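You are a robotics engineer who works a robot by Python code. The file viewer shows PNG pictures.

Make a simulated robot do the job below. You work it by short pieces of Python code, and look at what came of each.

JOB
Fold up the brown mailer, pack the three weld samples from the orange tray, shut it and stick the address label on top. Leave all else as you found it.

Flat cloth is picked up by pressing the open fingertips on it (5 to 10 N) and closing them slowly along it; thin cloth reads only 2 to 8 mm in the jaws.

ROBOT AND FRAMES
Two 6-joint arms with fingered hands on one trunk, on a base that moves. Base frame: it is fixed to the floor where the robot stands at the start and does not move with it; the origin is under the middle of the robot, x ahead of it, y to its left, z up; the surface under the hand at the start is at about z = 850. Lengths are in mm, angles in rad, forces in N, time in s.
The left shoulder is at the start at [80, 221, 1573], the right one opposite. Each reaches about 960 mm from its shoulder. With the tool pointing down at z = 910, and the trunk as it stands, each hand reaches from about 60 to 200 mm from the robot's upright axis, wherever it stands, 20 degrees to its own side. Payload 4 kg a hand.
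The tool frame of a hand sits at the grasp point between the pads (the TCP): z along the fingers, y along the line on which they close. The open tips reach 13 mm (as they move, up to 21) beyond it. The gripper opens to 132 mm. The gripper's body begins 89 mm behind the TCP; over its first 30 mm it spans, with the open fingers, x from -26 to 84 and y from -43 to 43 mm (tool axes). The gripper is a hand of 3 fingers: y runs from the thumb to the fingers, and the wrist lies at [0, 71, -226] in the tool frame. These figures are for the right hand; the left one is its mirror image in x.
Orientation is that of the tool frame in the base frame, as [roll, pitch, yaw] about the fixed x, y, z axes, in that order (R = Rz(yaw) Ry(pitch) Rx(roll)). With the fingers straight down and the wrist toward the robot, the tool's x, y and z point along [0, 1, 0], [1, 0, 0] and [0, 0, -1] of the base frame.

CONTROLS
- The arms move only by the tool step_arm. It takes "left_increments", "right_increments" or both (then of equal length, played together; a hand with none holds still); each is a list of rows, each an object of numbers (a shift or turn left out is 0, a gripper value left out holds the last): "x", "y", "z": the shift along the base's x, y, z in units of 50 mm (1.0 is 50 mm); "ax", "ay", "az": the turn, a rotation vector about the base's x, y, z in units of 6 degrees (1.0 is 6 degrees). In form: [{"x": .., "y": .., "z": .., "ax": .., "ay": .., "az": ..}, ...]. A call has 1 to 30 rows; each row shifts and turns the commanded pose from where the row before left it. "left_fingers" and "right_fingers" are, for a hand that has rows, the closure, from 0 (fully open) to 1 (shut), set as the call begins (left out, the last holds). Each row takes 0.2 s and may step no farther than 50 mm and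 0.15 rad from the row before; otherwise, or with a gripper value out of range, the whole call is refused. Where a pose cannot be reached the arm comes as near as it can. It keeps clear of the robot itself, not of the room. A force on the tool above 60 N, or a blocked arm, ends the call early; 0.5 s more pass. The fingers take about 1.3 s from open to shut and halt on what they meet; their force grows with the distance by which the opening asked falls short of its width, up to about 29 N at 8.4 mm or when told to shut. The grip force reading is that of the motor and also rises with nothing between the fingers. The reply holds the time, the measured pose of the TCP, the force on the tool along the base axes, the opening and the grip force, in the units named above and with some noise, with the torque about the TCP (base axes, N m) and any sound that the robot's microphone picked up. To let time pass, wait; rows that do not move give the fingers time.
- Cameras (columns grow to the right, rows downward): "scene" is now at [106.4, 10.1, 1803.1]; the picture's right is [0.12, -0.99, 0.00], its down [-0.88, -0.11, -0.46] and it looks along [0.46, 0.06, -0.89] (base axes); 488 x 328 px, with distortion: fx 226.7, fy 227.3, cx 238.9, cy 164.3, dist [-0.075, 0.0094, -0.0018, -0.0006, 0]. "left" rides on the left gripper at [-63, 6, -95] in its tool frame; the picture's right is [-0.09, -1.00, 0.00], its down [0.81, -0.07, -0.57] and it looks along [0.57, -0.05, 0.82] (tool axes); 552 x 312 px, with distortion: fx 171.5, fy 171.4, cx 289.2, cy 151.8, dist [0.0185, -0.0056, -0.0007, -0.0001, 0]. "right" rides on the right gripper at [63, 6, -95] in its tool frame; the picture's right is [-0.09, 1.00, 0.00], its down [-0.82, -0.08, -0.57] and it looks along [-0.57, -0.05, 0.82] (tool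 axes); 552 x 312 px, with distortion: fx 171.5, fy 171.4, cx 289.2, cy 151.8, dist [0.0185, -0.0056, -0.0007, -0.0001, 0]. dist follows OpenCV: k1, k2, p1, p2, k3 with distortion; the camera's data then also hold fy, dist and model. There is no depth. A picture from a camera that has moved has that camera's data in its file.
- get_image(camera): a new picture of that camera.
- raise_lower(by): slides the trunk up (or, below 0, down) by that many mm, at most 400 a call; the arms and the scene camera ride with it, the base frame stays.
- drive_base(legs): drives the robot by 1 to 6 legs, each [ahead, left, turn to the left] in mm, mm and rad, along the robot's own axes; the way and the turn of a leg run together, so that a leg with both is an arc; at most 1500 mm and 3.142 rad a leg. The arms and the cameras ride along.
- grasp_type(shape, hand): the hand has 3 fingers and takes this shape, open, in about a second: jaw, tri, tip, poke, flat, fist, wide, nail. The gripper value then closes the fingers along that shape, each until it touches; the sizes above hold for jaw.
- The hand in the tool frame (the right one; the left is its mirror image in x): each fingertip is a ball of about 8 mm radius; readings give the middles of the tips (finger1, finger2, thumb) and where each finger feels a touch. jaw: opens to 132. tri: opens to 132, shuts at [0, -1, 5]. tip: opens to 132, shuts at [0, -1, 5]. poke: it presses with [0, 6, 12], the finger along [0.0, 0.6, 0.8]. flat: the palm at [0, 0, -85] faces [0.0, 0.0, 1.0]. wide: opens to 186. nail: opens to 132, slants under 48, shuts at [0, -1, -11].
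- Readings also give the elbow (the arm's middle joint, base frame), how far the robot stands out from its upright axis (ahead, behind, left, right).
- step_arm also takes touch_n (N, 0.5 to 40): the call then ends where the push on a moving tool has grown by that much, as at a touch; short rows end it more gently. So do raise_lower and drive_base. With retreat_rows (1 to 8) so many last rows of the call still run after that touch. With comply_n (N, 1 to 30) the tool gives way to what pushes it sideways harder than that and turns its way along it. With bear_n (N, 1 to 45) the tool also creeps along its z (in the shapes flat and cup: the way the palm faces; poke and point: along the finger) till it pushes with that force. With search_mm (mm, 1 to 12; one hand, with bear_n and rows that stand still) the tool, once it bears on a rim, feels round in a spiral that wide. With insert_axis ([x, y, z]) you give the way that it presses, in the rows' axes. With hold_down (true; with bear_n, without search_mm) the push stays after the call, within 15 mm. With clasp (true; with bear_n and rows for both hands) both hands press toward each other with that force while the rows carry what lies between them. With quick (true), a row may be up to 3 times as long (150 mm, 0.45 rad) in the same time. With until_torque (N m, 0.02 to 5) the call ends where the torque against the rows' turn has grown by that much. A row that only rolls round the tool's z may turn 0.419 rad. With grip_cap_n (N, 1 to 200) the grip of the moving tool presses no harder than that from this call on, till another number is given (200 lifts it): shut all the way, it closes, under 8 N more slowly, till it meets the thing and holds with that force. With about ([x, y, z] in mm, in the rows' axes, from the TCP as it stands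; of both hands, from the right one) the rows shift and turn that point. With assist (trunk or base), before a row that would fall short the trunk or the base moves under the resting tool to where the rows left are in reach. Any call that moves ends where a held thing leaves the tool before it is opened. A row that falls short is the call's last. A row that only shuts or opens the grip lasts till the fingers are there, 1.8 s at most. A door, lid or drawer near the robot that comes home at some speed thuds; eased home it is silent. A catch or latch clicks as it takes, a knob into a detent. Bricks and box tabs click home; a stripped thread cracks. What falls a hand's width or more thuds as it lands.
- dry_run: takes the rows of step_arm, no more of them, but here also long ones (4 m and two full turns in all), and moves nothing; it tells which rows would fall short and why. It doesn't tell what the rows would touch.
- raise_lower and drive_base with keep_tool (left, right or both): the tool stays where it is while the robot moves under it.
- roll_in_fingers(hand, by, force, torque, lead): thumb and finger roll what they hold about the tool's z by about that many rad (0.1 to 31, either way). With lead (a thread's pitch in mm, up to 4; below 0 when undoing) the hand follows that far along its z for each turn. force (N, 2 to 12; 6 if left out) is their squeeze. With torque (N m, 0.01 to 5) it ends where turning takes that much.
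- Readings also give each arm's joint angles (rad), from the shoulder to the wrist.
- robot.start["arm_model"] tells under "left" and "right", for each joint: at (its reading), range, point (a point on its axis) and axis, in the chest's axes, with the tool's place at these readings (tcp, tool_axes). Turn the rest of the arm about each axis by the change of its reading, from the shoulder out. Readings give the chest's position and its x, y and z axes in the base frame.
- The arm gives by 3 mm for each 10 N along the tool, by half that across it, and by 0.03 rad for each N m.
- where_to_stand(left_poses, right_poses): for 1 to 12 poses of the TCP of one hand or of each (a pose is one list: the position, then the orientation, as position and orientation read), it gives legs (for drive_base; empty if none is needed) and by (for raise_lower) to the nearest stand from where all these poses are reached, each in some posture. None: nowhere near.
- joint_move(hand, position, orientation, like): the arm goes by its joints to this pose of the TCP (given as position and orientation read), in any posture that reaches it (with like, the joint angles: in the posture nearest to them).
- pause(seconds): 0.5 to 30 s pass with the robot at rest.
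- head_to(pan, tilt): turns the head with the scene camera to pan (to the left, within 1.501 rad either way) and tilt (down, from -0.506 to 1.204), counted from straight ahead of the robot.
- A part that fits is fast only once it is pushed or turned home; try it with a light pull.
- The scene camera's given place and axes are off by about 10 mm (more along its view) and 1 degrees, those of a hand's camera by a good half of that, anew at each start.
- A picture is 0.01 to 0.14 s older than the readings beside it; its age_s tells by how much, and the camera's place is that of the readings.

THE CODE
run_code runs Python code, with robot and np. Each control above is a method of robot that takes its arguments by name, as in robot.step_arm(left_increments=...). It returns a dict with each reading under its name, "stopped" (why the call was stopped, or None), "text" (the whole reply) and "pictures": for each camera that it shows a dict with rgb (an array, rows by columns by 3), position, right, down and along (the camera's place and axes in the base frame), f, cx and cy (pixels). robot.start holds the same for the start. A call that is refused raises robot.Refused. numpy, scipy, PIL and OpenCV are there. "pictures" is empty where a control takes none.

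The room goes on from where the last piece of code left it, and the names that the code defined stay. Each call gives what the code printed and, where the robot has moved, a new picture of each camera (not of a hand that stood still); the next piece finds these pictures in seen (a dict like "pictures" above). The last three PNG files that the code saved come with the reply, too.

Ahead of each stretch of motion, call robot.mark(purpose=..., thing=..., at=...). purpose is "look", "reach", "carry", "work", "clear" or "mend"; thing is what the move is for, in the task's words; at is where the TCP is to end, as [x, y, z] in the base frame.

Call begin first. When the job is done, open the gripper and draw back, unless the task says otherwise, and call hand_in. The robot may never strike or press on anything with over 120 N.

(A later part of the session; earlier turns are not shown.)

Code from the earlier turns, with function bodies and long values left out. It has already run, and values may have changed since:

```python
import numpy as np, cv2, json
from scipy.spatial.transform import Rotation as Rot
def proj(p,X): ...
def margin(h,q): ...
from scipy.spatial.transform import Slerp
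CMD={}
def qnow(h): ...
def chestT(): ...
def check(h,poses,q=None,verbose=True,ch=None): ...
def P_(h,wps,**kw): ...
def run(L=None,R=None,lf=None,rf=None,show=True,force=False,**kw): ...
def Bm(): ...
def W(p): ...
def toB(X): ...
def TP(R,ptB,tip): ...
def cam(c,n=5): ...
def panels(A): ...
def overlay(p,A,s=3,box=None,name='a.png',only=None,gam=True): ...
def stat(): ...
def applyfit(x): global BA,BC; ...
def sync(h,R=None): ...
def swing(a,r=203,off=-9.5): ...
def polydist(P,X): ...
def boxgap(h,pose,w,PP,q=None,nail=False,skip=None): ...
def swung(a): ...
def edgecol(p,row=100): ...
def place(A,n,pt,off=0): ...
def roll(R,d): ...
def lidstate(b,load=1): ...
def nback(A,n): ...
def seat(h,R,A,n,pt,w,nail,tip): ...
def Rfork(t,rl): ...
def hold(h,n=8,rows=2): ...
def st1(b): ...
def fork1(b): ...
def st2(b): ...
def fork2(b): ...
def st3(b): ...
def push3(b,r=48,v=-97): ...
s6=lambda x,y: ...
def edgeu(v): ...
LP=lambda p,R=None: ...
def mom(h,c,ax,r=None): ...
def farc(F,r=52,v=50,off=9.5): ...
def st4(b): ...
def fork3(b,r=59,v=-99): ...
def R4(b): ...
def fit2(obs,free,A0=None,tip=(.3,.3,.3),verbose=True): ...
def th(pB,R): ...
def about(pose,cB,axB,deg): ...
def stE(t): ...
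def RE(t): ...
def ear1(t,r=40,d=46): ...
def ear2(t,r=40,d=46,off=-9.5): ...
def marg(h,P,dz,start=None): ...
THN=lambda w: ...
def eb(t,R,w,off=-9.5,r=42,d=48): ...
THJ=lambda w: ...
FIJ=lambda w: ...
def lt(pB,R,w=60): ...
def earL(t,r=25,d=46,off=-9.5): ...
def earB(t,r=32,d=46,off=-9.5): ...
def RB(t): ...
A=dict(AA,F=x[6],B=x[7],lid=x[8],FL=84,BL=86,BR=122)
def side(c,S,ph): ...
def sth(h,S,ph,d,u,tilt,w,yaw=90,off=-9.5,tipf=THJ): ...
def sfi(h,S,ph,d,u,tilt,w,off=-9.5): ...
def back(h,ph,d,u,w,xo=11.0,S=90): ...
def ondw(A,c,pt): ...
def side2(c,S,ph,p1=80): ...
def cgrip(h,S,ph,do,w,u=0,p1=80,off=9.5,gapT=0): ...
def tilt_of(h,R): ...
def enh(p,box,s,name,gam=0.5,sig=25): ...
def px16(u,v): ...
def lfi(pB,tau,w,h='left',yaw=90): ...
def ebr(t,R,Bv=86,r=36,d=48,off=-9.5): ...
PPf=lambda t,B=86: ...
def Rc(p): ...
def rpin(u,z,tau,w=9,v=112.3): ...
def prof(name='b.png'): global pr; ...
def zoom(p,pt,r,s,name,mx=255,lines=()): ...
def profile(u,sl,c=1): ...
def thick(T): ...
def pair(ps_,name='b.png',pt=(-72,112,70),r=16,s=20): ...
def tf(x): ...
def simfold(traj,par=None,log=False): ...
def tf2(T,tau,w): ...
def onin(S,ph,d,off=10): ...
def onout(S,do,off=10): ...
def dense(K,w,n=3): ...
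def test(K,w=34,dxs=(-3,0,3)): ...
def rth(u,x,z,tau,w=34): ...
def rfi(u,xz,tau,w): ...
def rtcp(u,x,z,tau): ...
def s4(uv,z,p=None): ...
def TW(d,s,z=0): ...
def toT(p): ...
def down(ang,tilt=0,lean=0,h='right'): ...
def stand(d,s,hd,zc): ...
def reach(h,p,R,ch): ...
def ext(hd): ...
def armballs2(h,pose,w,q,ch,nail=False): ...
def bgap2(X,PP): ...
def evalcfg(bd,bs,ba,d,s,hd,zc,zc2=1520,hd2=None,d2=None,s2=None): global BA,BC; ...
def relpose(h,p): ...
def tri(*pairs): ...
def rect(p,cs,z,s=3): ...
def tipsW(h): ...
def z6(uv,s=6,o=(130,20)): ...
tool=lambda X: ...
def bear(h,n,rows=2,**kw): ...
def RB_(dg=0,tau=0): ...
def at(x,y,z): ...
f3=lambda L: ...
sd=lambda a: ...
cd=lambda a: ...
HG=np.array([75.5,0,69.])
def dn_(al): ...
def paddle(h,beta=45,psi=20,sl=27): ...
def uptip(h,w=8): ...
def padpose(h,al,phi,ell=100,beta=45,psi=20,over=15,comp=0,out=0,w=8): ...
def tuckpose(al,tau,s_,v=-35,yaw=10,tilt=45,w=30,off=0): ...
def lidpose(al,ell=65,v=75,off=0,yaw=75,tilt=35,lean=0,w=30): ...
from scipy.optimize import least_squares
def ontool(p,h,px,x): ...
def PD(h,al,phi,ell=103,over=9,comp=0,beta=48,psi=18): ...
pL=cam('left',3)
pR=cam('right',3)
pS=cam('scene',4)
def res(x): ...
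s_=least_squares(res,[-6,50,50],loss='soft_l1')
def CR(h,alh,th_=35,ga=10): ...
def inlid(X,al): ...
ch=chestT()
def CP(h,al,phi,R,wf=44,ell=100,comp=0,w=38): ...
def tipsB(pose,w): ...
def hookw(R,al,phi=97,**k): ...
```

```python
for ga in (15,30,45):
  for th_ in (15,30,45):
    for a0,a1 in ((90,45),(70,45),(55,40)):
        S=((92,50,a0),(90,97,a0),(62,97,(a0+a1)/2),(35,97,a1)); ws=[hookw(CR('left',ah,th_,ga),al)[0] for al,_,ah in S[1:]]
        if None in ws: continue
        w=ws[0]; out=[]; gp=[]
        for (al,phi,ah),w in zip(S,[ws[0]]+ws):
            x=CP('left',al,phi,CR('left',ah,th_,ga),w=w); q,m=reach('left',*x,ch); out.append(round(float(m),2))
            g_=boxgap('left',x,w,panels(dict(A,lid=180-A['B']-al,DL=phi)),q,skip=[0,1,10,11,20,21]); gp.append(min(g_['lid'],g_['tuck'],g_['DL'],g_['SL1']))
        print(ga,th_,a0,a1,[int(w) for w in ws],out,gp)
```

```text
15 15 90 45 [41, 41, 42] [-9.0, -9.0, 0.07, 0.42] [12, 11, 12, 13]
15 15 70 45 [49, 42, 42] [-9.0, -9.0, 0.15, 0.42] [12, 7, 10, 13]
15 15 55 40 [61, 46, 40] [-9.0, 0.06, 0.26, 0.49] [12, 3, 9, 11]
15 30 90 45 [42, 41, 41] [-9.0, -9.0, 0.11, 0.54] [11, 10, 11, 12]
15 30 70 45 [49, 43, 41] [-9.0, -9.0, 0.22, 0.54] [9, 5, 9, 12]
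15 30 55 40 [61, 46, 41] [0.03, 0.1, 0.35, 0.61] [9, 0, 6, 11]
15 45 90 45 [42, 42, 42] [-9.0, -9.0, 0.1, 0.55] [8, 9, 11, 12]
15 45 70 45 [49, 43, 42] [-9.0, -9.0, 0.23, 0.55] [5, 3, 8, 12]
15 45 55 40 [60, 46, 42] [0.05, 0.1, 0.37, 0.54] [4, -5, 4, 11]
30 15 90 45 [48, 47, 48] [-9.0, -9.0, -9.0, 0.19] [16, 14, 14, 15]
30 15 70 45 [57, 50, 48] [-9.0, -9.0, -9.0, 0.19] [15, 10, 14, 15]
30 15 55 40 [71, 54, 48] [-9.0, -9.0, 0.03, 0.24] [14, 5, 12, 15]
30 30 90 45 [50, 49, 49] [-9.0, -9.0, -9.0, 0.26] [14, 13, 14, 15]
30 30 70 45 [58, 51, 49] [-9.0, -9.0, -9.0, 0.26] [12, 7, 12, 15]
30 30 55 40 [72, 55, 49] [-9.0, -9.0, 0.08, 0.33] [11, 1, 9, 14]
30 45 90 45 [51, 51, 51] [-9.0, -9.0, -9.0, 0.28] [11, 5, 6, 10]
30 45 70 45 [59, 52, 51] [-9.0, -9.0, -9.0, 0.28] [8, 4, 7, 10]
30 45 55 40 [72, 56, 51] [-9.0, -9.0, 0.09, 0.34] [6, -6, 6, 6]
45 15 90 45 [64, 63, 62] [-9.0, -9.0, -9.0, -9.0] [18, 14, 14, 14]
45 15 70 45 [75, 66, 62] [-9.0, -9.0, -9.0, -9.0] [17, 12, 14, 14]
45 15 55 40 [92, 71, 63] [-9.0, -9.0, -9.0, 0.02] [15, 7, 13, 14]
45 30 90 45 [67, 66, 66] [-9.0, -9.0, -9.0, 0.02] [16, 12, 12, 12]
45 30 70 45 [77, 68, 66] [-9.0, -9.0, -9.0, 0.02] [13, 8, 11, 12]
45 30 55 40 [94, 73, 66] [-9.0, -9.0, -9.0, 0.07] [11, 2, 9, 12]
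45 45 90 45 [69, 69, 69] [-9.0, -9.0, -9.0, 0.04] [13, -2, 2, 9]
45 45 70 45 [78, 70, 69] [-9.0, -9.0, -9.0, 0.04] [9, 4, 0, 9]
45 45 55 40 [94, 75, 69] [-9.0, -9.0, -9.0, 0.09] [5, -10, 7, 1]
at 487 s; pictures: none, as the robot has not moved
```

```python
def CR2(h,alh,th_=35,ga=10): return CR(h,alh,th_,ga)@np.diag([-1.,-1,1])
def CP2(h,al,phi,R,wf=44,ell=105,comp=0,w=38):
    """place the finger that stands out most on the flap's face"""
    s=1 if h=='left' else -1; d,n=dn_(al); ev=np.array([0,s,0.]); cr=HG+ell*d+104.5*ev
    t=cd(phi)*ev+sd(phi)*n; on=sd(phi)*ev-cd(phi)*n
    F=np.array([[12,w/2+8,5],[-12,w/2+8,5]]); k=np.argmin((F@R.T)@(Bm()@ev))
    return (TP(R,cr+wf*t+(9.5-comp)*on,F[k]),R)
def hookw2(h,R,al,phi=97,**k):
    for w in np.arange(10,130,1.):
        T_=inlid(tipsB(CP2(h,al,phi,R,w=w,**k),w),al)
        if T_[2,1]<=-9.5: return w,T_
    return None,None
for h in ('left','right'):
 for ga in (15,25):
  for th_ in (15,30,45):
    for a0,a1 in ((100,70),(90,45),(75,60)):
        S=((92,50,a0),(90,97,a0),(62,97,(a0+a1)/2),(35,97,a1)); hw=[hookw2(h,CR2(h,ah,th_,ga),al) for al,_,ah in S[1:]]; ws=[x[0] for x in hw]
        if None in ws: continue
        out=[]; gp=[]; c='L' if h=='left' else 'R'
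        for (al,phi,ah),w in zip(S,[ws[0]]+ws):
            x=CP2(h,al,phi,CR2(h,ah,th_,ga),w=w); q,m=reach(h,*x,ch); out.append(round(float(m),2))
            g_=boxgap(h,x,w,panels(dict(A,lid=180-A['B']-al,DL=phi,DR=phi)),q,skip=[0,1,10,11,20,21]); gp.append(min(g_['lid'],g_['tuck'],g_['D'+c],g_['S'+c+'1']))
        print(h,ga,th_,a0,a1,[int(w) for w in ws],out,gp,'thumb',hw[0][1][2].round(),hw[2][1][2].round())
```

```text
left 15 15 100 70 [42, 49, 59] [-9.0, -9.0, 0.35, 0.73] [15, 14, 13, 10] thumb [ 84. -10.  97.] [ 53. -10.  93.]
left 15 15 90 45 [39, 40, 42] [0.05, 0.03, 0.73, 0.71] [14, 14, 13, 13] thumb [ 94. -10.  98.] [ 84. -10.  97.]
left 15 15 75 60 [38, 40, 50] [0.39, 0.41, 0.73, 0.73] [13, 12, 13, 12] thumb [108. -10.  98.] [ 67. -10.  95.]
left 15 30 100 70 [41, 47, 58] [0.09, 0.19, -9.0, 0.68] [14, 14, 14, 14] thumb [ 85. -10. 100.] [ 54. -10.  96.]
left 15 30 90 45 [38, 39, 41] [-9.0, 0.04, 0.49, 0.43] [12, 13, 14, 15] thumb [ 95. -10. 101.] [ 85. -10. 100.]
left 15 30 75 60 [37, 39, 49] [0.12, 0.0, 0.49, 0.64] [10, 11, 14, 15] thumb [109. -10. 101.] [ 68. -10.  98.]
left 15 45 100 70 [40, 46, 56] [0.27, 0.39, 0.43, 0.66] [11, 14, 14, 13] thumb [ 87. -10. 102.] [ 57. -10.  98.]
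left 15 45 90 45 [37, 38, 40] [0.19, 0.35, 0.52, 0.61] [9, 12, 13, 14] thumb [ 97. -10. 103.] [ 87. -10. 102.]
left 15 45 75 60 [37, 38, 47] [0.05, 0.32, 0.52, 0.62] [7, 9, 13, 14] thumb [111. -10. 103.] [ 71. -10. 101.]
left 25 15 100 70 [45, 52, 64] [-9.0, -9.0, 0.27, 0.77] [17, 14, 13, 11] thumb [ 84. -10.  86.] [ 53. -10.  78.]
left 25 15 90 45 [42, 43, 45] [0.06, 0.05, 0.62, 0.74] [17, 14, 14, 14] thumb [ 94. -10.  87.] [ 84. -10.  86.]
left 25 15 75 60 [40, 43, 54] [0.32, 0.31, 0.62, 0.79] [16, 12, 14, 12] thumb [108. -10.  88.] [ 67. -10.  82.]
left 25 30 100 70 [43, 50, 61] [-9.0, 0.02, 0.0, 0.52] [16, 14, 15, 14] thumb [ 85. -10.  89.] [ 55. -10.  82.]
left 25 30 90 45 [40, 42, 43] [-9.0, -9.0, 0.35, 0.64] [14, 13, 14, 14] thumb [ 95. -10.  90.] [ 85. -10.  89.]
left 25 30 75 60 [40, 42, 52] [0.14, 0.07, 0.35, 0.7] [13, 10, 14, 15] thumb [109. -10.  90.] [ 68. -10.  85.]
left 25 45 100 70 [42, 48, 59] [0.08, 0.18, 0.09, 0.1] [13, 14, 14, 13] thumb [ 87. -10.  92.] [ 57. -10.  85.]
left 25 45 90 45 [39, 40, 42] [0.0, 0.11, 0.09, 0.62] [11, 12, 13, 14] thumb [ 97. -10.  93.] [ 87. -10.  92.]
left 25 45 75 60 [39, 40, 50] [-9.0, 0.0, 0.09, 0.61] [9, 8, 13, 14] thumb [111. -10.  93.] [ 70. -10.  88.]
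right 15 15 100 70 [42, 49, 59] [-9.0, -9.0, -9.0, -9.0] [15, 14, 13, 10] thumb [ 84. -10. -97.] [ 53. -10. -93.]
right 15 15 90 45 [39, 40, 42] [-9.0, -9.0, -9.0, -9.0] [14, 14, 13, 13] thumb [ 94. -10. -98.] [ 84. -10. -97.]
right 15 15 75 60 [38, 40, 50] [-9.0, -9.0, -9.0, -9.0] [13, 12, 13, 12] thumb [108. -10. -98.] [ 67. -10. -95.]
right 15 30 100 70 [41, 47, 58] [-9.0, -9.0, 0.38, 0.37] [14, 14, 14, 14] thumb [  85.  -10. -100.] [ 54. -10. -96.]
right 15 30 90 45 [38, 39, 41] [-9.0, 0.18, 0.32, 0.21] [12, 13, 14, 15] thumb [  95.  -10. -101.] [  85.  -10. -100.]
right 15 30 75 60 [37, 39, 49] [-9.0, 0.38, 0.32, 0.31] [10, 11, 14, 15] thumb [ 109.  -10. -101.] [ 68. -10. -98.]
right 15 45 100 70 [40, 46, 56] [-9.0, 0.43, 0.42, 0.46] [11, 14, 14, 13] thumb [  87.  -10. -102.] [ 57. -10. -98.]
right 15 45 90 45 [37, 38, 40] [0.48, 0.43, 0.43, 0.37] [9, 12, 13, 14] thumb [  97.  -10. -103.] [  87.  -10. -102.]
right 15 45 75 60 [37, 38, 47] [0.47, 0.46, 0.43, 0.43] [7, 9, 13, 14] thumb [ 111.  -10. -103.] [  71.  -10. -101.]
right 25 15 100 70 [45, 52, 64] [-9.0, -9.0, -9.0, -9.0] [17, 14, 13, 11] thumb [ 84. -10. -86.] [ 53. -10. -78.]
right 25 15 90 45 [42, 43, 45] [-9.0, -9.0, -9.0, -9.0] [17, 14, 14, 14] thumb [ 94. -10. -87.] [ 84. -10. -86.]
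right 25 15 75 60 [40, 43, 54] [-9.0, -9.0, -9.0, -9.0] [16, 12, 14, 12] thumb [108. -10. -88.] [ 67. -10. -82.]
right 25 30 100 70 [43, 50, 61] [-9.0, -9.0, -9.0, 0.18] [16, 14, 15, 14] thumb [ 85. -10. -89.] [ 55. -10. -82.]
right 25 30 90 45 [40, 42, 43] [-9.0, -9.0, 0.25, 0.17] [14, 13, 14, 14] thumb [ 95. -10. -90.] [ 85. -10. -89.]
right 25 30 75 60 [40, 42, 52] [-9.0, 0.3, 0.25, 0.25] [13, 10, 14, 15] thumb [109. -10. -90.] [ 68. -10. -85.]
right 25 45 100 70 [42, 48, 59] [-9.0, 0.4, 0.33, 0.37] [13, 14, 14, 13] thumb [ 87. -10. -92.] [ 57. -10. -85.]
right 25 45 90 45 [39, 40, 42] [0.14, 0.35, 0.34, 0.31] [11, 12, 13, 14] thumb [ 97. -10. -93.] [ 87. -10. -92.]
right 25 45 75 60 [39, 40, 50] [0.39, 0.36, 0.34, 0.35] [9, 8, 13, 14] thumb [111. -10. -93.] [ 70. -10. -88.]
at 487 s; pictures: none, as the robot has not moved
```

```python
WL=44
def LH(al,phi,ah,gap_=None,wf=48,comp=1.5,ell=105,ga=20,th_=45):
    R=CR2('left',ah,th_,ga)
    if gap_ is not None:
        for it in range(4):
            x=CP2('left',al,phi,R,wf=wf,ell=ell,comp=comp,w=WL); wf+=(-9.5-gap_-inlid(tipsB(x,WL),al)[2,1])
    return CP2('left',al,phi,R,wf=wf,ell=ell,comp=comp,w=WL)
def show(h,X,S,w,q=None):
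    qs,bad,m=check(h,X,q=q); c='L' if h=='left' else 'R'
    for x,q,(al,phi) in zip(X,qs,S):
        g_=boxgap(h,x,w,panels(dict(A,lid=180-A['B']-al,DL=phi,DR=phi)),q,skip=[0,1,10,11,20,21])
        print(' ',al,phi,toB(x[0]).round(),inlid(tipsB(x,w),al).round().astype(int).tolist(),'minz',int(tipsB(x,w)[:,2].min()),[g_[k] for k in ('lid','tuck','D'+c,'S'+c+'1')],round(margin(h,q).min(),2))
    return qs
pre=LH(92.7,48,102,wf=49,comp=-7)
X0L=P_('left',[(W((5,150,128)),CMD['left'][1]),(W((45,172,150)),Slerp([0,1],Rot.from_matrix([CMD['left'][1],pre[1]]))(0.55).as_matrix()),pre],step=25,astep=0.12)
qs=show('left',X0L,[(92.7,48)]*len(X0L),WL)
S1=[(92.7,48),(92,58),(91.5,68),(91,78),(90.5,88),(90,97)]
X1L=[LH(a,p,102,wf=49-5*i/5,comp=1.5*i/5) for i,(a,p) in enumerate(S1)]
S2=[(a,98) for a in (85,80,75,70,65,60,55,50,45,40,35)]
X2L=[LH(a,p,np.interp(a,[35,90],[60,102]),gap_=0) for a,p in S2]
qs=show('left',X1L+X2L,S1+S2,WL,q=qs[-1])
```

```text
left n 12 min margin 0.16 bad [] q [0.2, -0.17, 1.91, 0.7, -1.13, -2.84]
  92.7 48 [  3. 143. 125.] [[67, 82, 114], [50, 98, 120], [40, 55, 163]] minz 111 [87, 107, 32, 61] 0.52
  92.7 48 [ 10. 153. 131.] [[73, 78, 125], [56, 94, 132], [46, 47, 172]] minz 117 [85, 103, 36, 70] 0.48
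  92.7 48 [ 16. 156. 134.] [[77, 75, 130], [59, 89, 138], [51, 38, 173]] minz 121 [83, 100, 33, 76] 0.46
  92.7 48 [ 23. 160. 138.] [[80, 72, 135], [63, 85, 145], [55, 30, 174]] minz 125 [81, 97, 28, 82] 0.44
  92.7 48 [ 30. 164. 142.] [[84, 68, 141], [66, 79, 153], [60, 21, 174]] minz 129 [79, 95, 25, 89] 0.44
  92.7 48 [ 37. 168. 146.] [[88, 64, 147], [70, 74, 160], [64, 14, 175]] minz 133 [77, 94, 23, 96] 0.44
  92.7 48 [ 44. 171. 149.] [[91, 60, 154], [73, 68, 168], [69, 6, 175]] minz 138 [77, 94, 23, 100] 0.45
  92.7 48 [ 52. 168. 152.] [[94, 54, 154], [76, 60, 169], [73, -2, 169]] minz 141 [70, 88, 19, 99] 0.47
  92.7 48 [ 60. 164. 155.] [[97, 48, 152], [79, 51, 168], [76, -11, 161]] minz 144 [63, 82, 15, 99] 0.51
  92.7 48 [ 69. 160. 158.] [[100, 41, 151], [82, 42, 167], [80, -18, 153]] minz 148 [58, 76, 13, 100] 0.41
  92.7 48 [ 77. 155. 161.] [[102, 33, 150], [85, 32, 167], [84, -26, 145]] minz 151 [54, 70, 14, 103] 0.28
  92.7 48 [ 86. 151. 164.] [[105, 25, 150], [87, 22, 165], [87, -33, 137]] minz 154 [53, 65, 19, 106] 0.16
left n 17 min margin 0.18 bad [] q [-0.46, -0.51, 1.91, -1.02, -0.18, -1.55]
  92.7 48 [ 81. 145. 164.] [[105, 30, 144], [87, 27, 160], [87, -28, 132]] minz 154 [46, 62, 12, 103] 0.18
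  92 58 [ 74. 139. 164.] [[105, 36, 138], [87, 33, 154], [87, -22, 125]] minz 154 [37, 59, 13, 98] 0.2
  91.5 68 [ 69. 131. 163.] [[105, 40, 130], [87, 38, 146], [86, -18, 118]] minz 154 [29, 54, 14, 95] 0.22
  91 78 [ 65. 124. 163.] [[105, 43, 122], [87, 41, 138], [86, -15, 110]] minz 154 [22, 50, 14, 92] 0.25
  90.5 88 [ 62. 115. 163.] [[105, 45, 114], [87, 42, 130], [85, -13, 102]] minz 154 [17, 47, 14, 91] 0.27
  90 97 [ 61. 108. 162.] [[105, 45, 107], [87, 42, 123], [85, -13, 95]] minz 153 [16, 44, 13, 90] 0.29
  85 98 [ 50. 107. 160.] [[105, 47, 106], [87, 46, 122], [83, -9, 93]] minz 151 [13, 45, 13, 87] 0.28
  80 98 [ 43. 107. 157.] [[105, 47, 106], [87, 46, 122], [82, -9, 94]] minz 146 [13, 44, 13, 85] 0.27
  75 98 [ 36. 107. 153.] [[105, 47, 106], [87, 45, 122], [81, -9, 94]] minz 141 [13, 44, 13, 80] 0.25
  70 98 [ 29. 107. 149.] [[105, 46, 106], [87, 45, 122], [80, -9, 94]] minz 135 [14, 43, 13, 74] 0.25
  65 98 [ 23. 107. 144.] [[105, 46, 106], [87, 45, 122], [79, -9, 94]] minz 128 [14, 42, 13, 67] 0.25
  60 98 [ 17. 107. 139.] [[105, 45, 106], [87, 45, 122], [78, -9, 94]] minz 121 [14, 42, 13, 61] 0.27
  55 98 [ 11. 107. 133.] [[105, 44, 106], [87, 45, 122], [77, -9, 94]] minz 114 [14, 41, 13, 54] 0.31
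  50 98 [  7. 107. 127.] [[105, 44, 106], [87, 45, 122], [75, -9, 94]] minz 107 [14, 40, 13, 46] 0.4
  45 98 [  2. 108. 120.] [[105, 43, 107], [87, 44, 122], [74, -9, 94]] minz 99 [15, 40, 13, 39] 0.58
  40 98 [ -1. 108. 114.] [[105, 43, 107], [87, 44, 123], [73, -9, 94]] minz 91 [15, 39, 13, 32] 0.62
  35 98 [ -4. 108. 107.] [[105, 42, 107], [87, 44, 123], [72, -9, 94]] minz 83 [15, 38, 12, 25] 0.64
at 487 s; pictures: none, as the robot has not moved
```

```python
print(np.round(qnow('left'),2))
for ga,th_,a0,a1 in ((20,45,102,60),(16,45,102,70),(16,52,102,75),(16,52,95,70),(15,55,105,80)):
    pre=LH(92.7,48,a0,wf=49,comp=-7,ga=ga,th_=th_)
    X0=P_('left',[(W((5,150,128)),CMD['left'][1]),(W((45,172,150)),Slerp([0,1],Rot.from_matrix([CMD['left'][1],pre[1]]))(0.55).as_matrix()),pre],step=25,astep=0.12)
    X1=[LH(a,p,a0,wf=49-5*i/5,comp=1.5*i/5,ga=ga,th_=th_) for i,(a,p) in enumerate(S1)]
    X2=[LH(a,p,np.interp(a,[35,90],[a1,a0]),gap_=0,ga=ga,th_=th_) for a,p in S2]
    qs,bad,m=check('left',X0+X1+X2); qs=np.array(qs)
    print(ga,th_,a0,a1,'max step',np.abs(np.diff(qs,axis=0)).max(0).round(2)); print(qs[len(X0)-1::4].round(2).tolist())
    print('   tips',inlid(tipsB(X1[-1],WL),90).round().tolist(),inlid(tipsB(X2[-1],WL),35).round().tolist())
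```

```text
[-0.8 -0.4  2.  -0.8 -1.5 -0.4]
left n 29 min margin 0.16 bad [] q [-0.46, -0.51, 1.91, -1.02, -0.18, -1.55]
20 45 102 60 max step [0.1 0.1 0.1 0.6 0.2 0.5]
[[0.2, -0.17, 1.91, 0.7, -1.13, -2.84], [0.1, -0.2, 1.93, 0.64, -1.06, -2.75], [-0.03, -0.28, 1.98, 0.54, -0.88, -2.73], [-0.19, -0.42, 2.02, 0.36, -0.53, -2.74], [-0.4, -0.5, 1.94, -0.46, -0.2, -2.08]]
   tips [[105.0, 45.0, 107.0], [87.0, 42.0, 123.0], [85.0, -13.0, 95.0]] [[105.0, 42.0, 107.0], [87.0, 44.0, 123.0], [72.0, -9.0, 94.0]]
left n 29 min margin 0.23 bad [] q [-0.37, -0.5, 1.93, -0.37, -0.24, -2.05]
16 45 102 70 max step [0.1 0.1 0.1 0.3 0.2 0.3]
[[0.19, -0.2, 1.94, 0.64, -1.09, -2.77], [0.08, -0.23, 1.96, 0.57, -1.03, -2.67], [-0.04, -0.29, 1.99, 0.47, -0.87, -2.62], [-0.18, -0.41, 2.01, 0.32, -0.58, -2.6], [-0.33, -0.49, 1.95, -0.12, -0.29, -2.28]]
   tips [[105.0, 45.0, 107.0], [87.0, 44.0, 123.0], [84.0, -13.0, 99.0]] [[105.0, 36.0, 108.0], [88.0, 42.0, 124.0], [63.0, -9.0, 99.0]]
left n 29 min margin 0.29 bad [] q [-0.41, -0.46, 1.98, -0.37, -0.46, -2.07]
16 52 102 75 max step [0.1 0.1 0.1 0.2 0.1 0.3]
[[0.13, -0.18, 1.98, 0.49, -1.15, -2.71], [0.02, -0.2, 1.99, 0.42, -1.1, -2.61], [-0.1, -0.26, 2.03, 0.31, -0.97, -2.54], [-0.23, -0.38, 2.04, 0.12, -0.72, -2.45], [-0.38, -0.45, 2.0, -0.24, -0.5, -2.18]]
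   tips [[105.0, 45.0, 107.0], [89.0, 43.0, 125.0], [86.0, -14.0, 100.0]] [[105.0, 33.0, 108.0], [90.0, 39.0, 126.0], [60.0, -9.0, 101.0]]
left n 29 min margin 0.25 bad [] q [-0.48, -0.48, 1.97, -0.66, -0.43, -1.83]
16 52 95 70 max step [0.1 0.1 0.  0.2 0.1 0.3]
[[0.1, -0.23, 2.04, 0.45, -1.05, -2.75], [-0.02, -0.25, 2.05, 0.36, -1.0, -2.63], [-0.15, -0.31, 2.07, 0.22, -0.86, -2.52], [-0.3, -0.41, 2.06, -0.03, -0.63, -2.36], [-0.45, -0.47, 1.99, -0.5, -0.45, -1.97]]
   tips [[105.0, 45.0, 107.0], [90.0, 41.0, 125.0], [93.0, -16.0, 100.0]] [[105.0, 37.0, 107.0], [90.0, 41.0, 126.0], [64.0, -9.0, 100.0]]
left n 29 min margin 0.34 bad [] q [-0.39, -0.43, 2.0, -0.28, -0.58, -2.13]
15 55 105 80 max step [0.1 0.1 0.1 0.2 0.1 0.3]
[[0.11, -0.16, 1.97, 0.43, -1.21, -2.66], [0.01, -0.17, 1.99, 0.37, -1.17, -2.56], [-0.1, -0.23, 2.02, 0.27, -1.05, -2.49], [-0.23, -0.34, 2.04, 0.09, -0.83, -2.41], [-0.36, -0.42, 2.01, -0.19, -0.62, -2.21]]
   tips [[105.0, 45.0, 107.0], [90.0, 43.0, 126.0], [83.0, -13.0, 101.0]] [[105.0, 30.0, 108.0], [92.0, 36.0, 127.0], [57.0, -9.0, 103.0]]
at 487 s; pictures: none, as the robot has not moved
```

```python
KW=dict(ga=20,th_=52)
pre=LH(92.7,48,102,wf=49,comp=-7,**KW)
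X0L=P_('left',[(W((8,150,130)),Slerp([0,1],Rot.from_matrix([CMD['left'][1],pre[1]]))(0.15).as_matrix()),(W((45,170,150)),Slerp([0,1],Rot.from_matrix([CMD['left'][1],pre[1]]))(0.6).as_matrix()),pre],step=25,astep=0.13)
preR=PD('right',92.7,51,comp=-6,over=10)
X0R=P_('right',[(W((5,-150,126)),None),(W((35,-178,142)),None),preR],n=len(X0L))
PP=panels(A)
for h,X,w in (('left',X0L,WL),('right',X0R,8)):
    qs,bad,m=check(h,X); gg=[min(boxgap(h,x,w,PP,q).values()) for x,q in zip(X,qs)]; print(gg); assert not bad and m>0.15 and min(gg)>=3
robot.mark(purpose='mend',thing='dust flaps of the mailer',at=pre[0].round().tolist())
r=run(L=X0L+[X0L[-1]],R=X0R+[X0R[-1]],lf=1-WL/132); stat()
pL=cam('left',3); overlay(pL,A,s=3,name='l.png'); pR=cam('right',3); overlay(pR,A,s=3,name='r.png')
```

```text
left n 11 min margin 0.21 bad [] q [0.14, -0.16, 1.95, 0.55, -1.18, -2.79]
[15, 18, 19, 21, 16, 12, 8, 2, 0, 2, 8]
Traceback (most recent call last):
  File "code323", line 8, in <module>
    qs,bad,m=check(h,X); gg=[min(boxgap(h,x,w,PP,q).values()) for x,q in zip(X,qs)]; print(gg); assert not bad and m>0.15 and min(gg)>=3
                                                                                                       ^^^^^^^^^^^^^^^^^^^^^^^^^^^^^^^^^
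AssertionError
at 487 s; pictures: none, as the robot has not moved
```

```python
sl_=Slerp([0,1],Rot.from_matrix([CMD['left'][1],pre[1]]))
X0L=P_('left',[(W((8,150,130)),sl_(0.15).as_matrix()),(W((45,174,150)),sl_(0.55).as_matrix()),(W((76,168,161)),sl_(0.9).as_matrix()),pre],step=25,astep=0.13)
X0R=P_('right',[(W((5,-150,126)),None),(W((35,-178,142)),None),preR],n=len(X0L))
for h,X,w in (('left',X0L,WL),('right',X0R,8)):
    qs,bad,m=check(h,X); gg=[min(boxgap(h,x,w,PP,q).values()) for x,q in zip(X,qs)]; print(gg); assert not bad and m>0.15 and min(gg)>=3
robot.mark(purpose='mend',thing='dust flaps of the mailer',at=pre[0].round().tolist())
r=run(L=X0L+[X0L[-1]],R=X0R+[X0R[-1]],lf=1-WL/132); stat()
pL=cam('left',3); overlay(pL,A,s=3,name='l.png'); pR=cam('right',3); overlay(pR,A,s=3,name='r.png')
```

```text
left n 11 min margin 0.21 bad [] q [0.14, -0.16, 1.95, 0.55, -1.18, -2.79]
[15, 19, 21, 19, 13, 11, 8, 7, 8, 11, 8]
right n 11 min margin 0.30 bad [] q [0.19, 0.24, 1.43, 0.53, -1.12, -2.64]
[22, 20, 19, 12, 6, 3, 6, 12, 13, 14, 14]
t=490.6 stop=None
 l p=[484.7, 352.6, 1014.7] F=[0.5, -0.5, 0.1] T=[0.0, 0.02, -0.01] w=44.0 g=0.1
 r p=[769.7, 195.9, 999.0] F=[0.7, -0.5, -0.6] T=[-0.01, -0.02, -0.02] w=8.0 g=0.1
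  left joints allow a turn about the tool's z of: [0.175, -1.396]
  right joints allow a turn about the tool's z of: [1.745, -0.175]
   left off [-0.2 -1.5 -0.2] rot [-0.2 -0.  -0.1]
   right off [ 1.1  1.7 -0.3] rot [ 0.2  0.1 -0.1]
left tips [[57.4, 166.6, 158.5], [53.6, 149.1, 174.8], [112.1, 137.0, 155.8]] F_B [-0.2 -0.7  0.1] touch None
right tips [[49.1, -164.0, 140.9], [66.0, -158.8, 157.4], [70.3, -181.1, 142.0]] F_B [-0.2 -0.8 -0.6] touch None
at 491 s; pictures: scene, right, left, l.png, r.png
```

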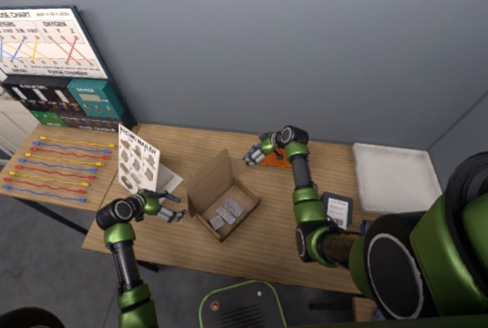

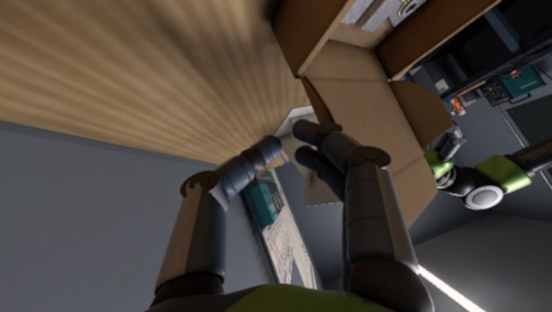

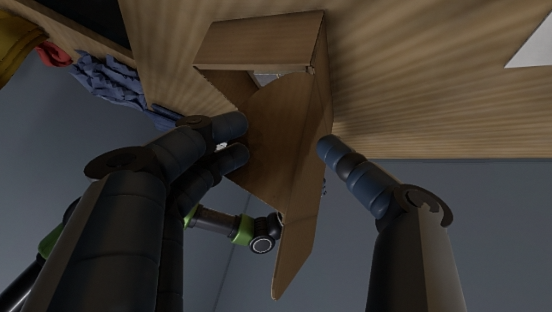

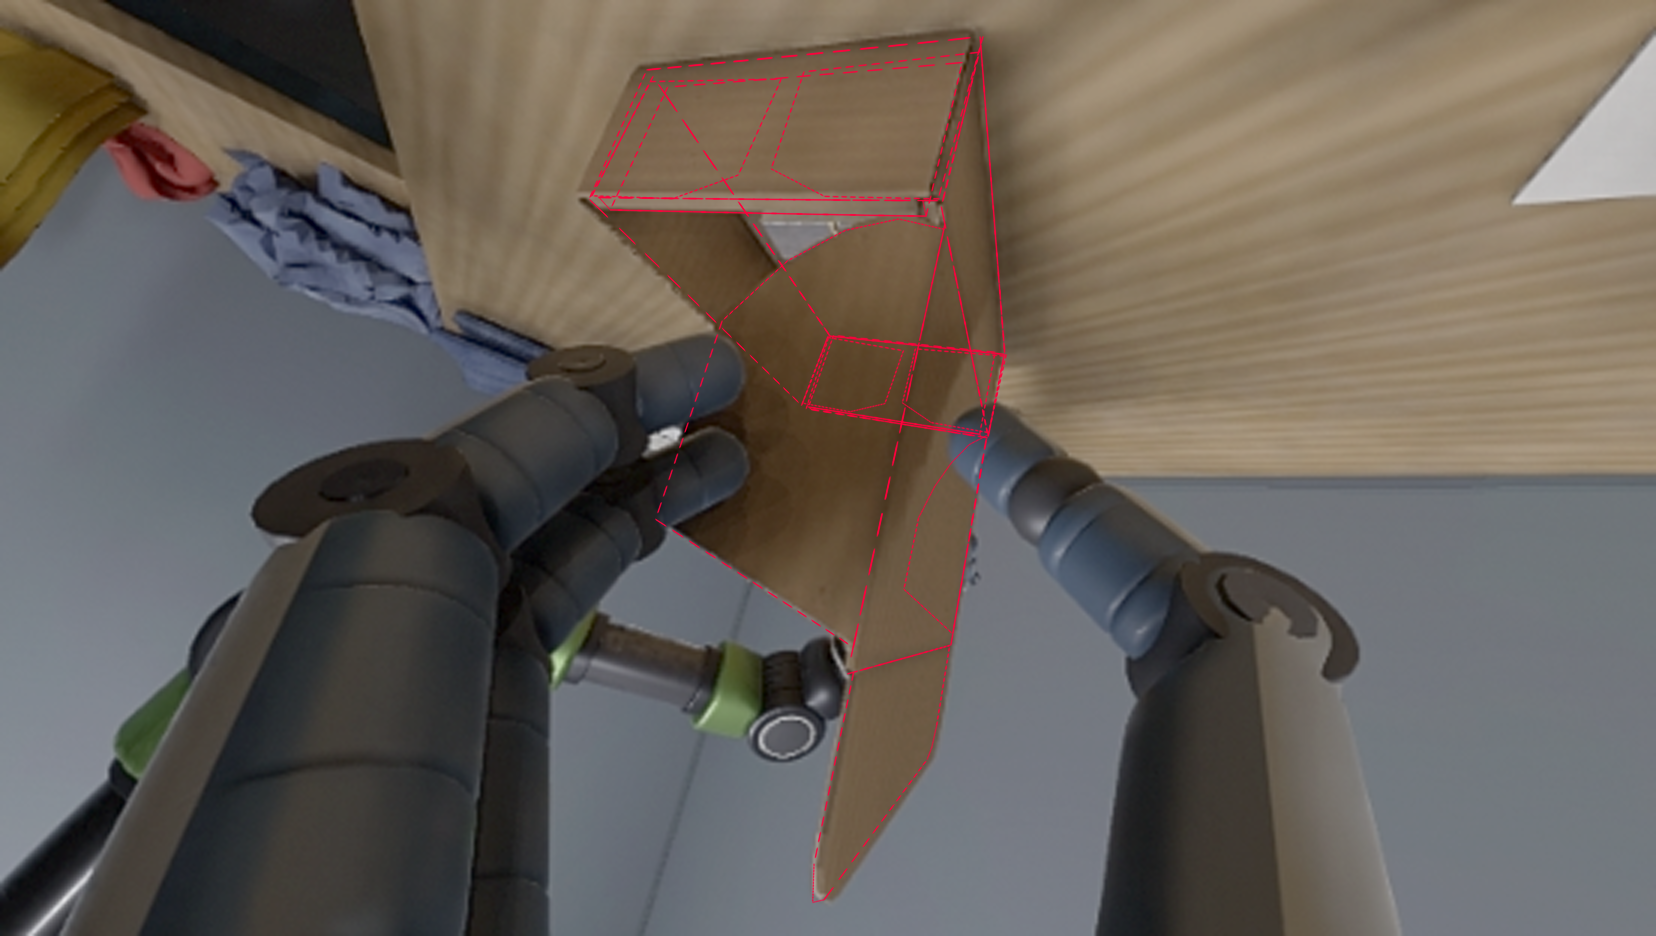

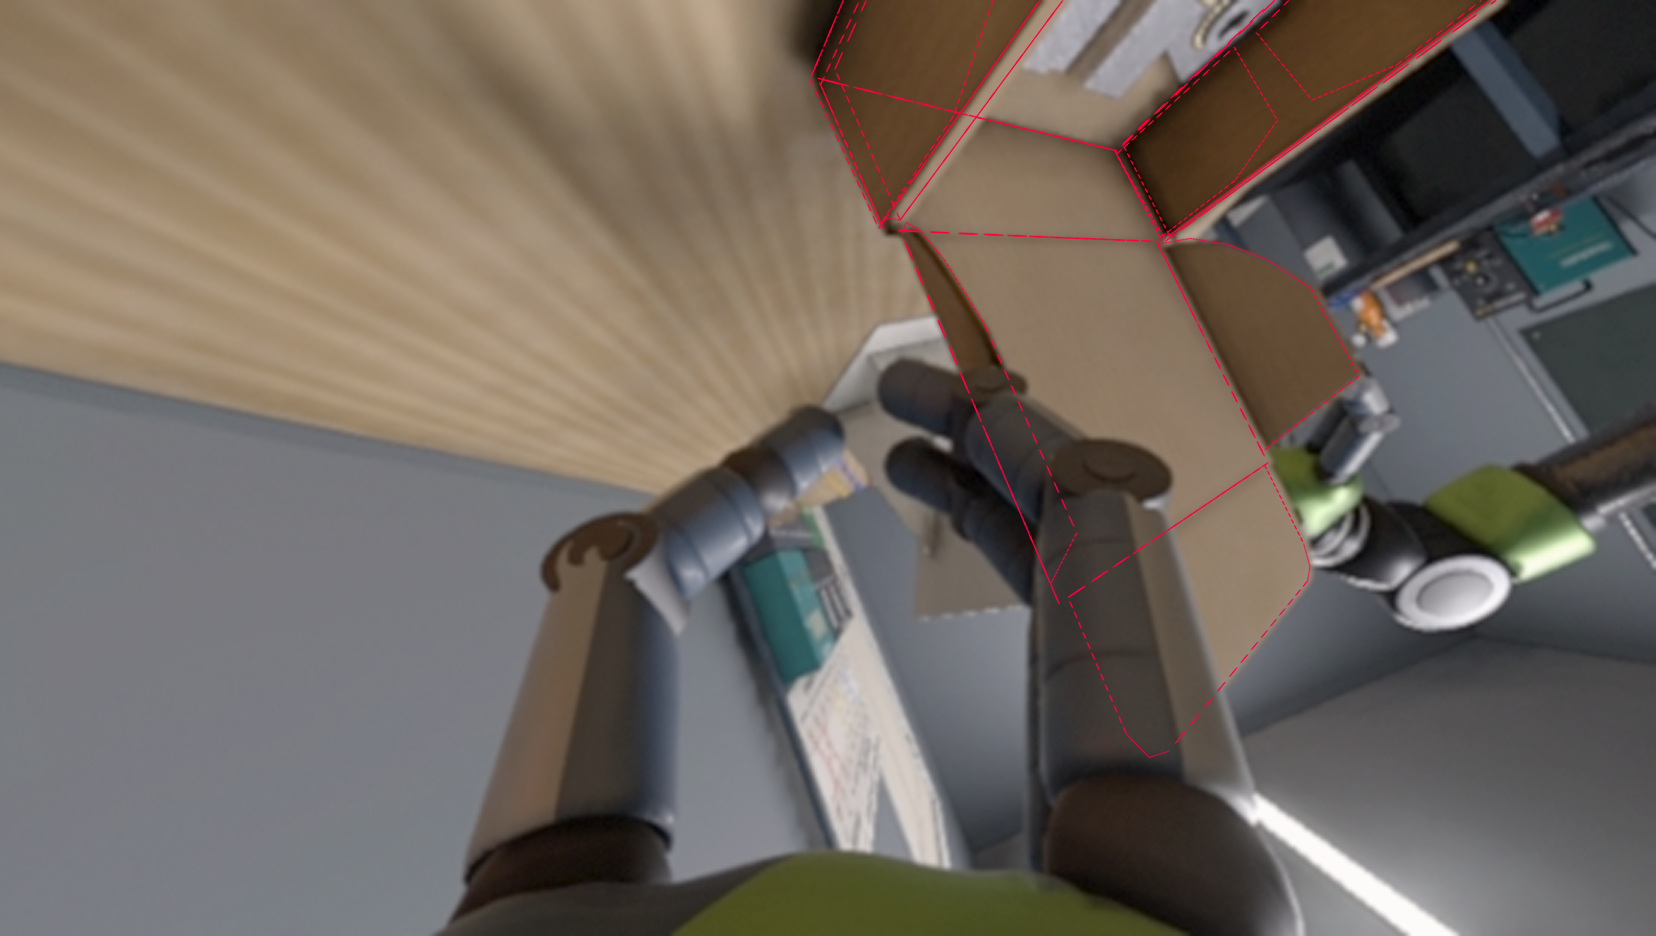

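```python
S1=[(92.7,48),(92,58),(91.5,68),(91,78),(90.5,88),(90,98)]
S2=[(a,99) for a in (86,81,76)]
X1L=[LH(a,p,102,wf=49-5*i/5,comp=1.5*i/5,**KW) for i,(a,p) in enumerate(S1)]+[LH(a,p,np.interp(a,[35,90],[70,102]),gap_=0,**KW) for a,p in S2]
X1R=[PD('right',a,p+2,comp=min(2.5,1.2*i),over=10) for i,(a,p) in enumerate(S1)]+[PD('right',a,p+1,comp=2.5,over=10) for a,p in S2]
for h,X in (('left',X1L),('right',X1R)): qs,bad,m=check(h,X); assert not bad and m>0.15
robot.mark(purpose='work',thing='dust flaps and lid of the mailer',at=X1L[-1][0].round().tolist())
r=run(L=X1L+[X1L[-1]],R=X1R+[X1R[-1]]); stat()
A2=dict(A,lid=180-A['B']-76,DL=99,DR=100)
pL=cam('left',3); overlay(pL,A2,s=3,name='l.png'); pR=cam('right',3); overlay(pR,A2,s=3,name='r.png')
```

```text
left n 9 min margin 0.23 bad [] q [-0.11, -0.28, 2.02, 0.34, -0.92, -2.63]
right n 9 min margin 0.37 bad [] q [0.17, 0.05, 1.62, 0.53, -1.11, -2.63]
t=493.3 stop=None
 l p=[504.2, 291.5, 1002.2] F=[-0.8, 1.8, 1.5] T=[0.02, -0.03, -0.01] w=45.9 g=0.0
 r p=[704.8, 174.4, 982.2] F=[0.8, 0.0, -0.8] T=[-0.02, 0.08, -0.01] w=8.4 g=0.1
  left_touch: [None, [15.8, 30.6, 14.9], [0.9, -24.5, 7.2]]
  right_touch: [None, [-15.0, 35.4, -3.7], None]
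  left joints allow a turn about the tool's z of: [0.175, -1.571]
  right joints allow a turn about the tool's z of: [1.571, -0.175]
   left off [-0.5  0.2 -1.8] rot [ 0.2 -0.  -0.3]
   right off [1.  0.3 0.1] rot [ 0.2  0.1 -0.1]
left tips [[11.4, 123.4, 142.1], [4.2, 106.4, 158.1], [66.1, 93.8, 147.4]] F_B [1.3 1.5 1.5] touch [None, [1.1, 97.7, 152.6], [58.2, 94.0, 145.8]]
right tips [[2.4, -114.1, 124.2], [18.8, -108.7, 141.4], [23.6, -131.2, 125.2]] F_B [ 0.3 -0.7 -0.8] touch [None, [4.1, -96.1, 156.8], None]
at 493 s; pictures: scene, right, left, l.png, r.png
```

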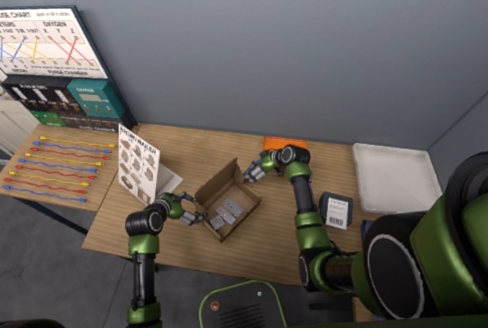

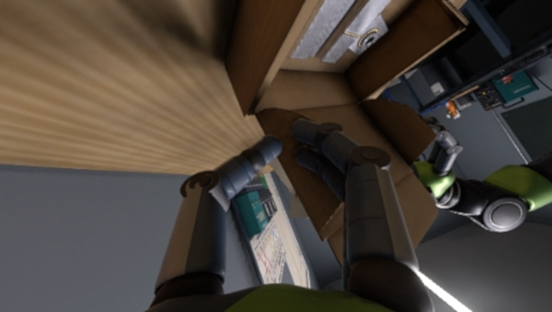

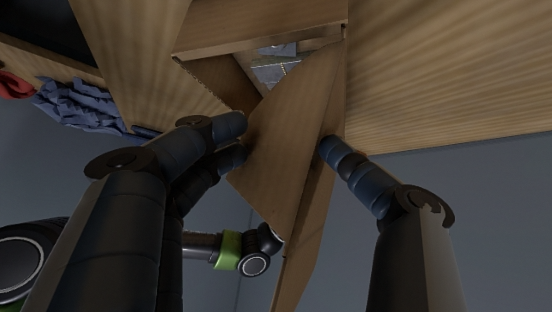

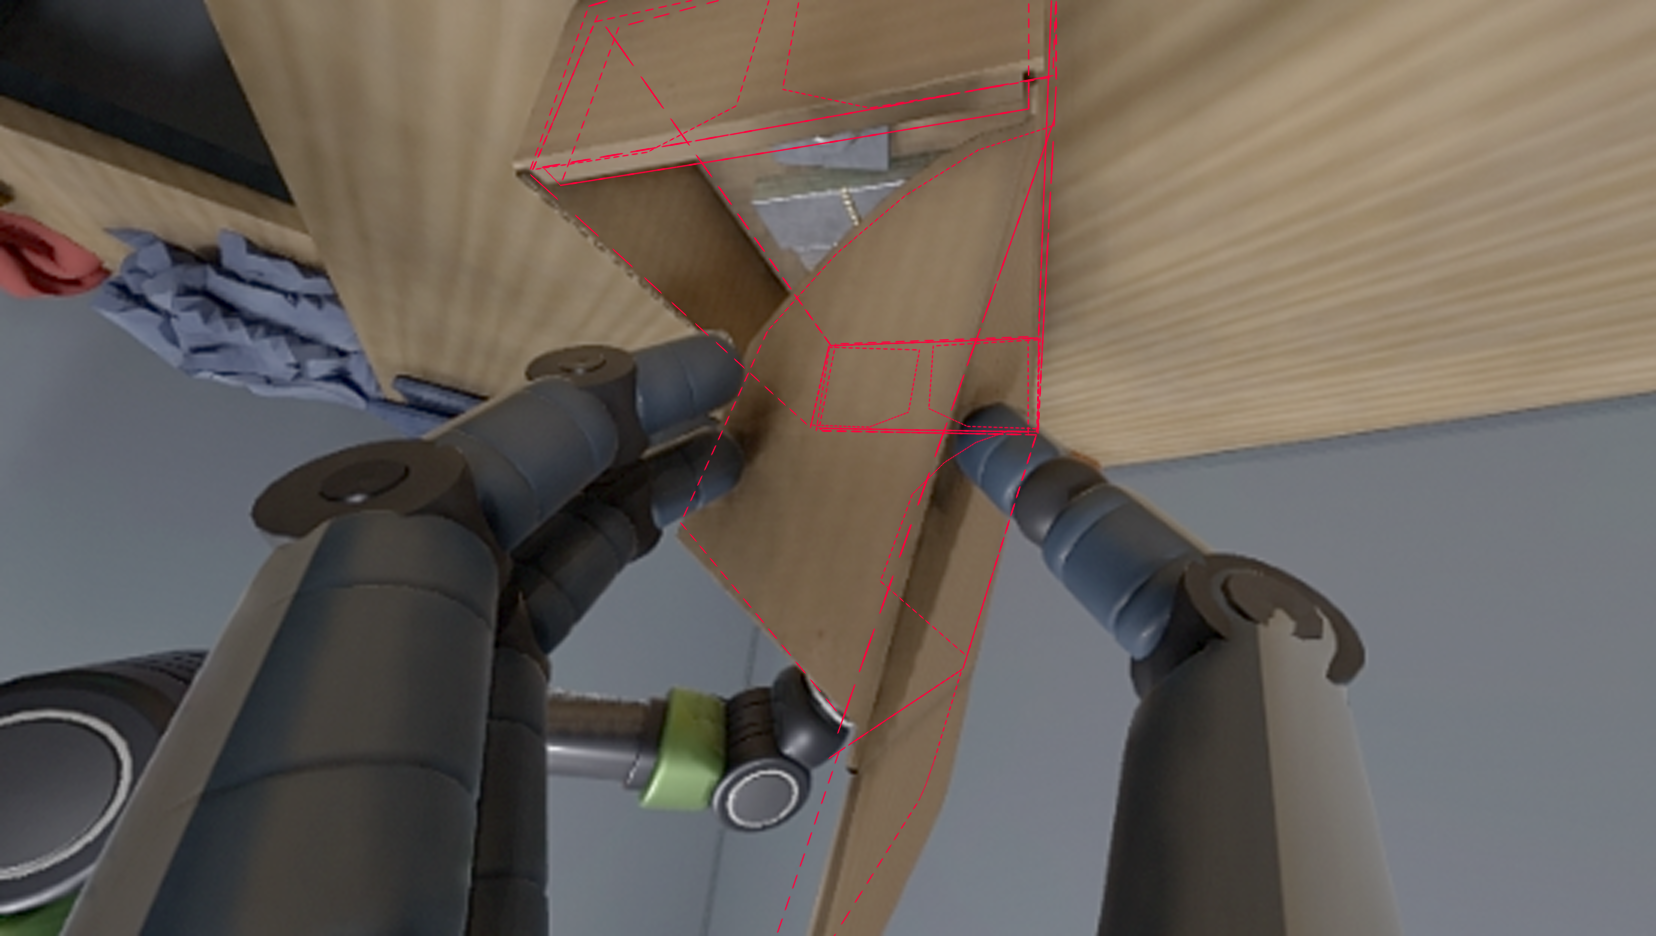

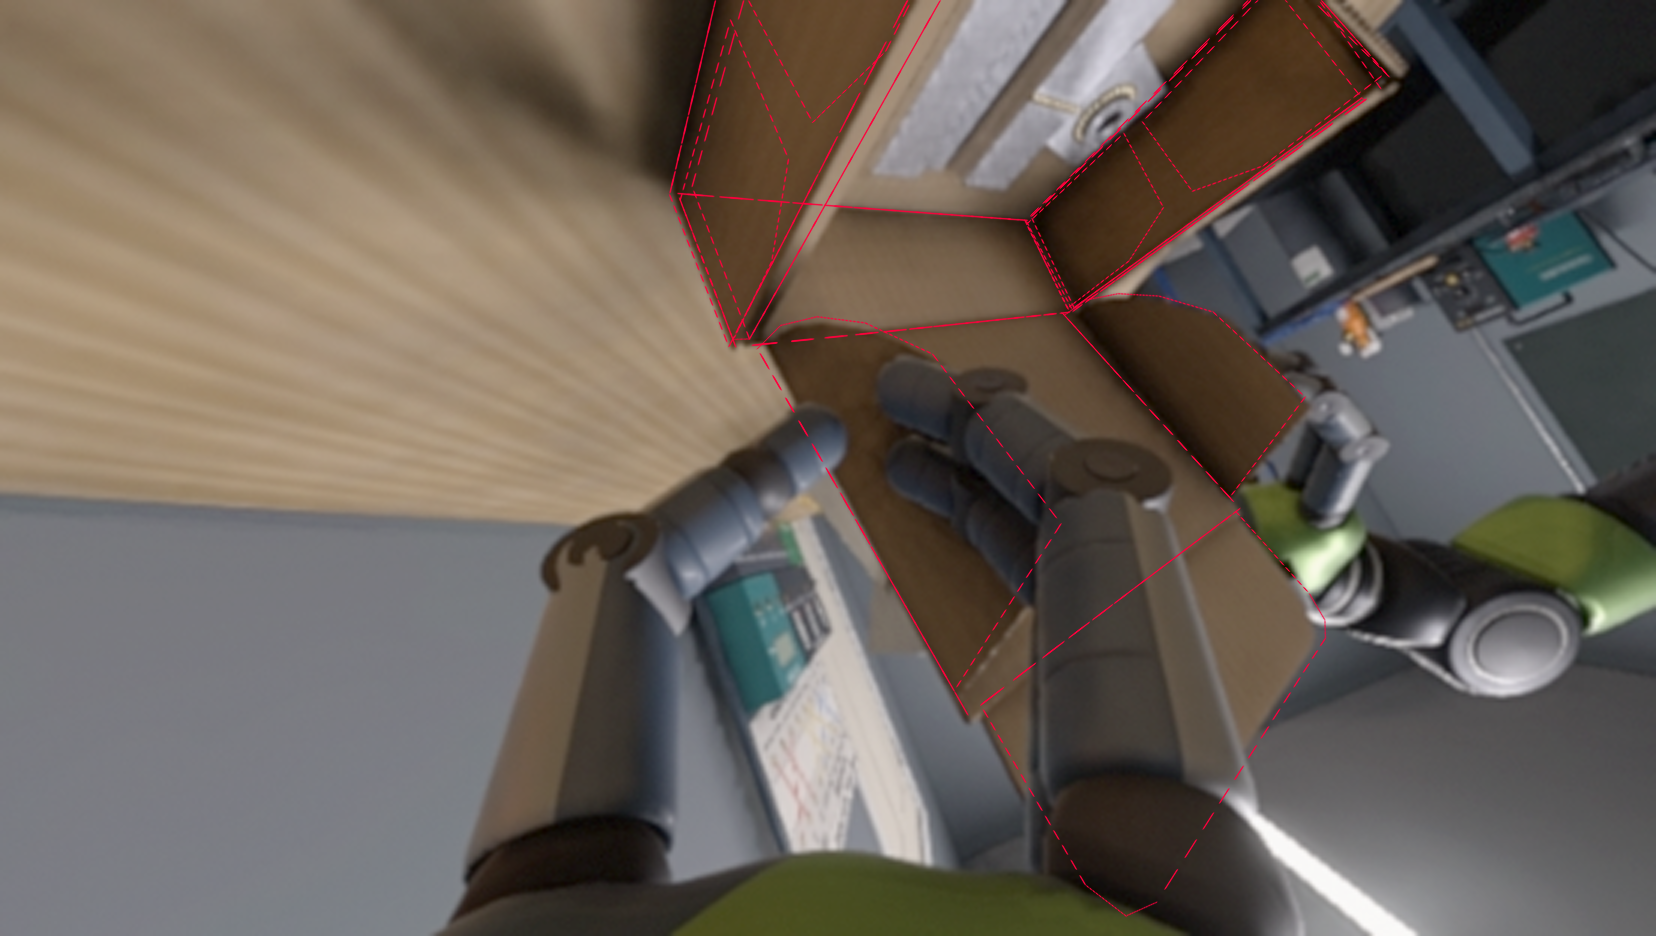

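```python
S2=[(a,99) for a in (73,69,65,61,57,53,50)]
X2L=[LH(a,p,np.interp(a,[35,90],[70,102]),gap_=0,**KW) for a,p in S2]
X2R=[PD('right',a,p+1,comp=2.5,over=10,beta=np.interp(a,[50,76],[52,48]),psi=np.interp(a,[50,76],[15,18])) for a,p in S2]
for h,X in (('left',X2L),('right',X2R)): qs,bad,m=check(h,X); assert not bad and m>0.15
print(tipsB(X2R[-1],8).round())
robot.mark(purpose='work',thing='lid of the mailer',at=X2L[-1][0].round().tolist())
r=run(L=X2L+[X2L[-1]],R=X2R+[X2R[-1]],lf=1-39/132); stat()
A2=dict(A,lid=180-A['B']-50,DL=99,DR=100)
pL=cam('left',3); overlay(pL,A2,s=3,name='l.png'); pR=cam('right',3); overlay(pR,A2,s=3,name='r.png')
pS=cam('scene',4); overlay(pS,None,s=8,box=(130,120,310,260),name='s.png')
```

```text
left n 7 min margin 0.38 bad [] q [-0.32, -0.42, 2.03, -0.0, -0.57, -2.45]
right n 7 min margin 0.37 bad [] q [0.2, -0.01, 1.6, 0.47, -1.06, -2.63]
[[ -32. -114.   84.]
 [ -14. -109.   99.]
 [ -11. -132.   83.]]
t=495.3 stop=None
 l p=[490.9, 267.2, 978.1] F=[-0.4, 3.4, 4.7] T=[0.01, -0.04, -0.02] w=28.3 g=0.6
 r p=[691.7, 142.7, 940.5] F=[0.2, 0.0, 0.7] T=[-0.01, 0.01, -0.03] w=7.7 g=0.1
  left_touch: [None, [16.1, 18.7, 12.0], [2.2, -18.2, 6.2]]
  left joints allow a turn about the tool's z of: [0.175, -2.269]
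  right joints allow a turn about the tool's z of: [1.745, -0.175]
   left off [-1.3  0.8  1.8] rot [-0.3 -0.5 -0.1]
   right off [ 1.  -0.3 -0.1] rot [ 0.1 -0.1  0. ]
left tips [[-4.4, 121.6, 114.1], [-14.1, 104.6, 126.8], [31.2, 97.9, 129.7]] F_B [2.9 1.8 4.7] touch [None, [-14.3, 96.7, 124.0], [25.3, 97.7, 127.8]]
right tips [[-31.9, -115.0, 83.1], [-13.7, -109.4, 98.8], [-11.5, -133.1, 83.1]] F_B [ 0.1 -0.2  0.7] touch None
at 495 s; pictures: scene, right, left, l.png, r.png, s.png
```

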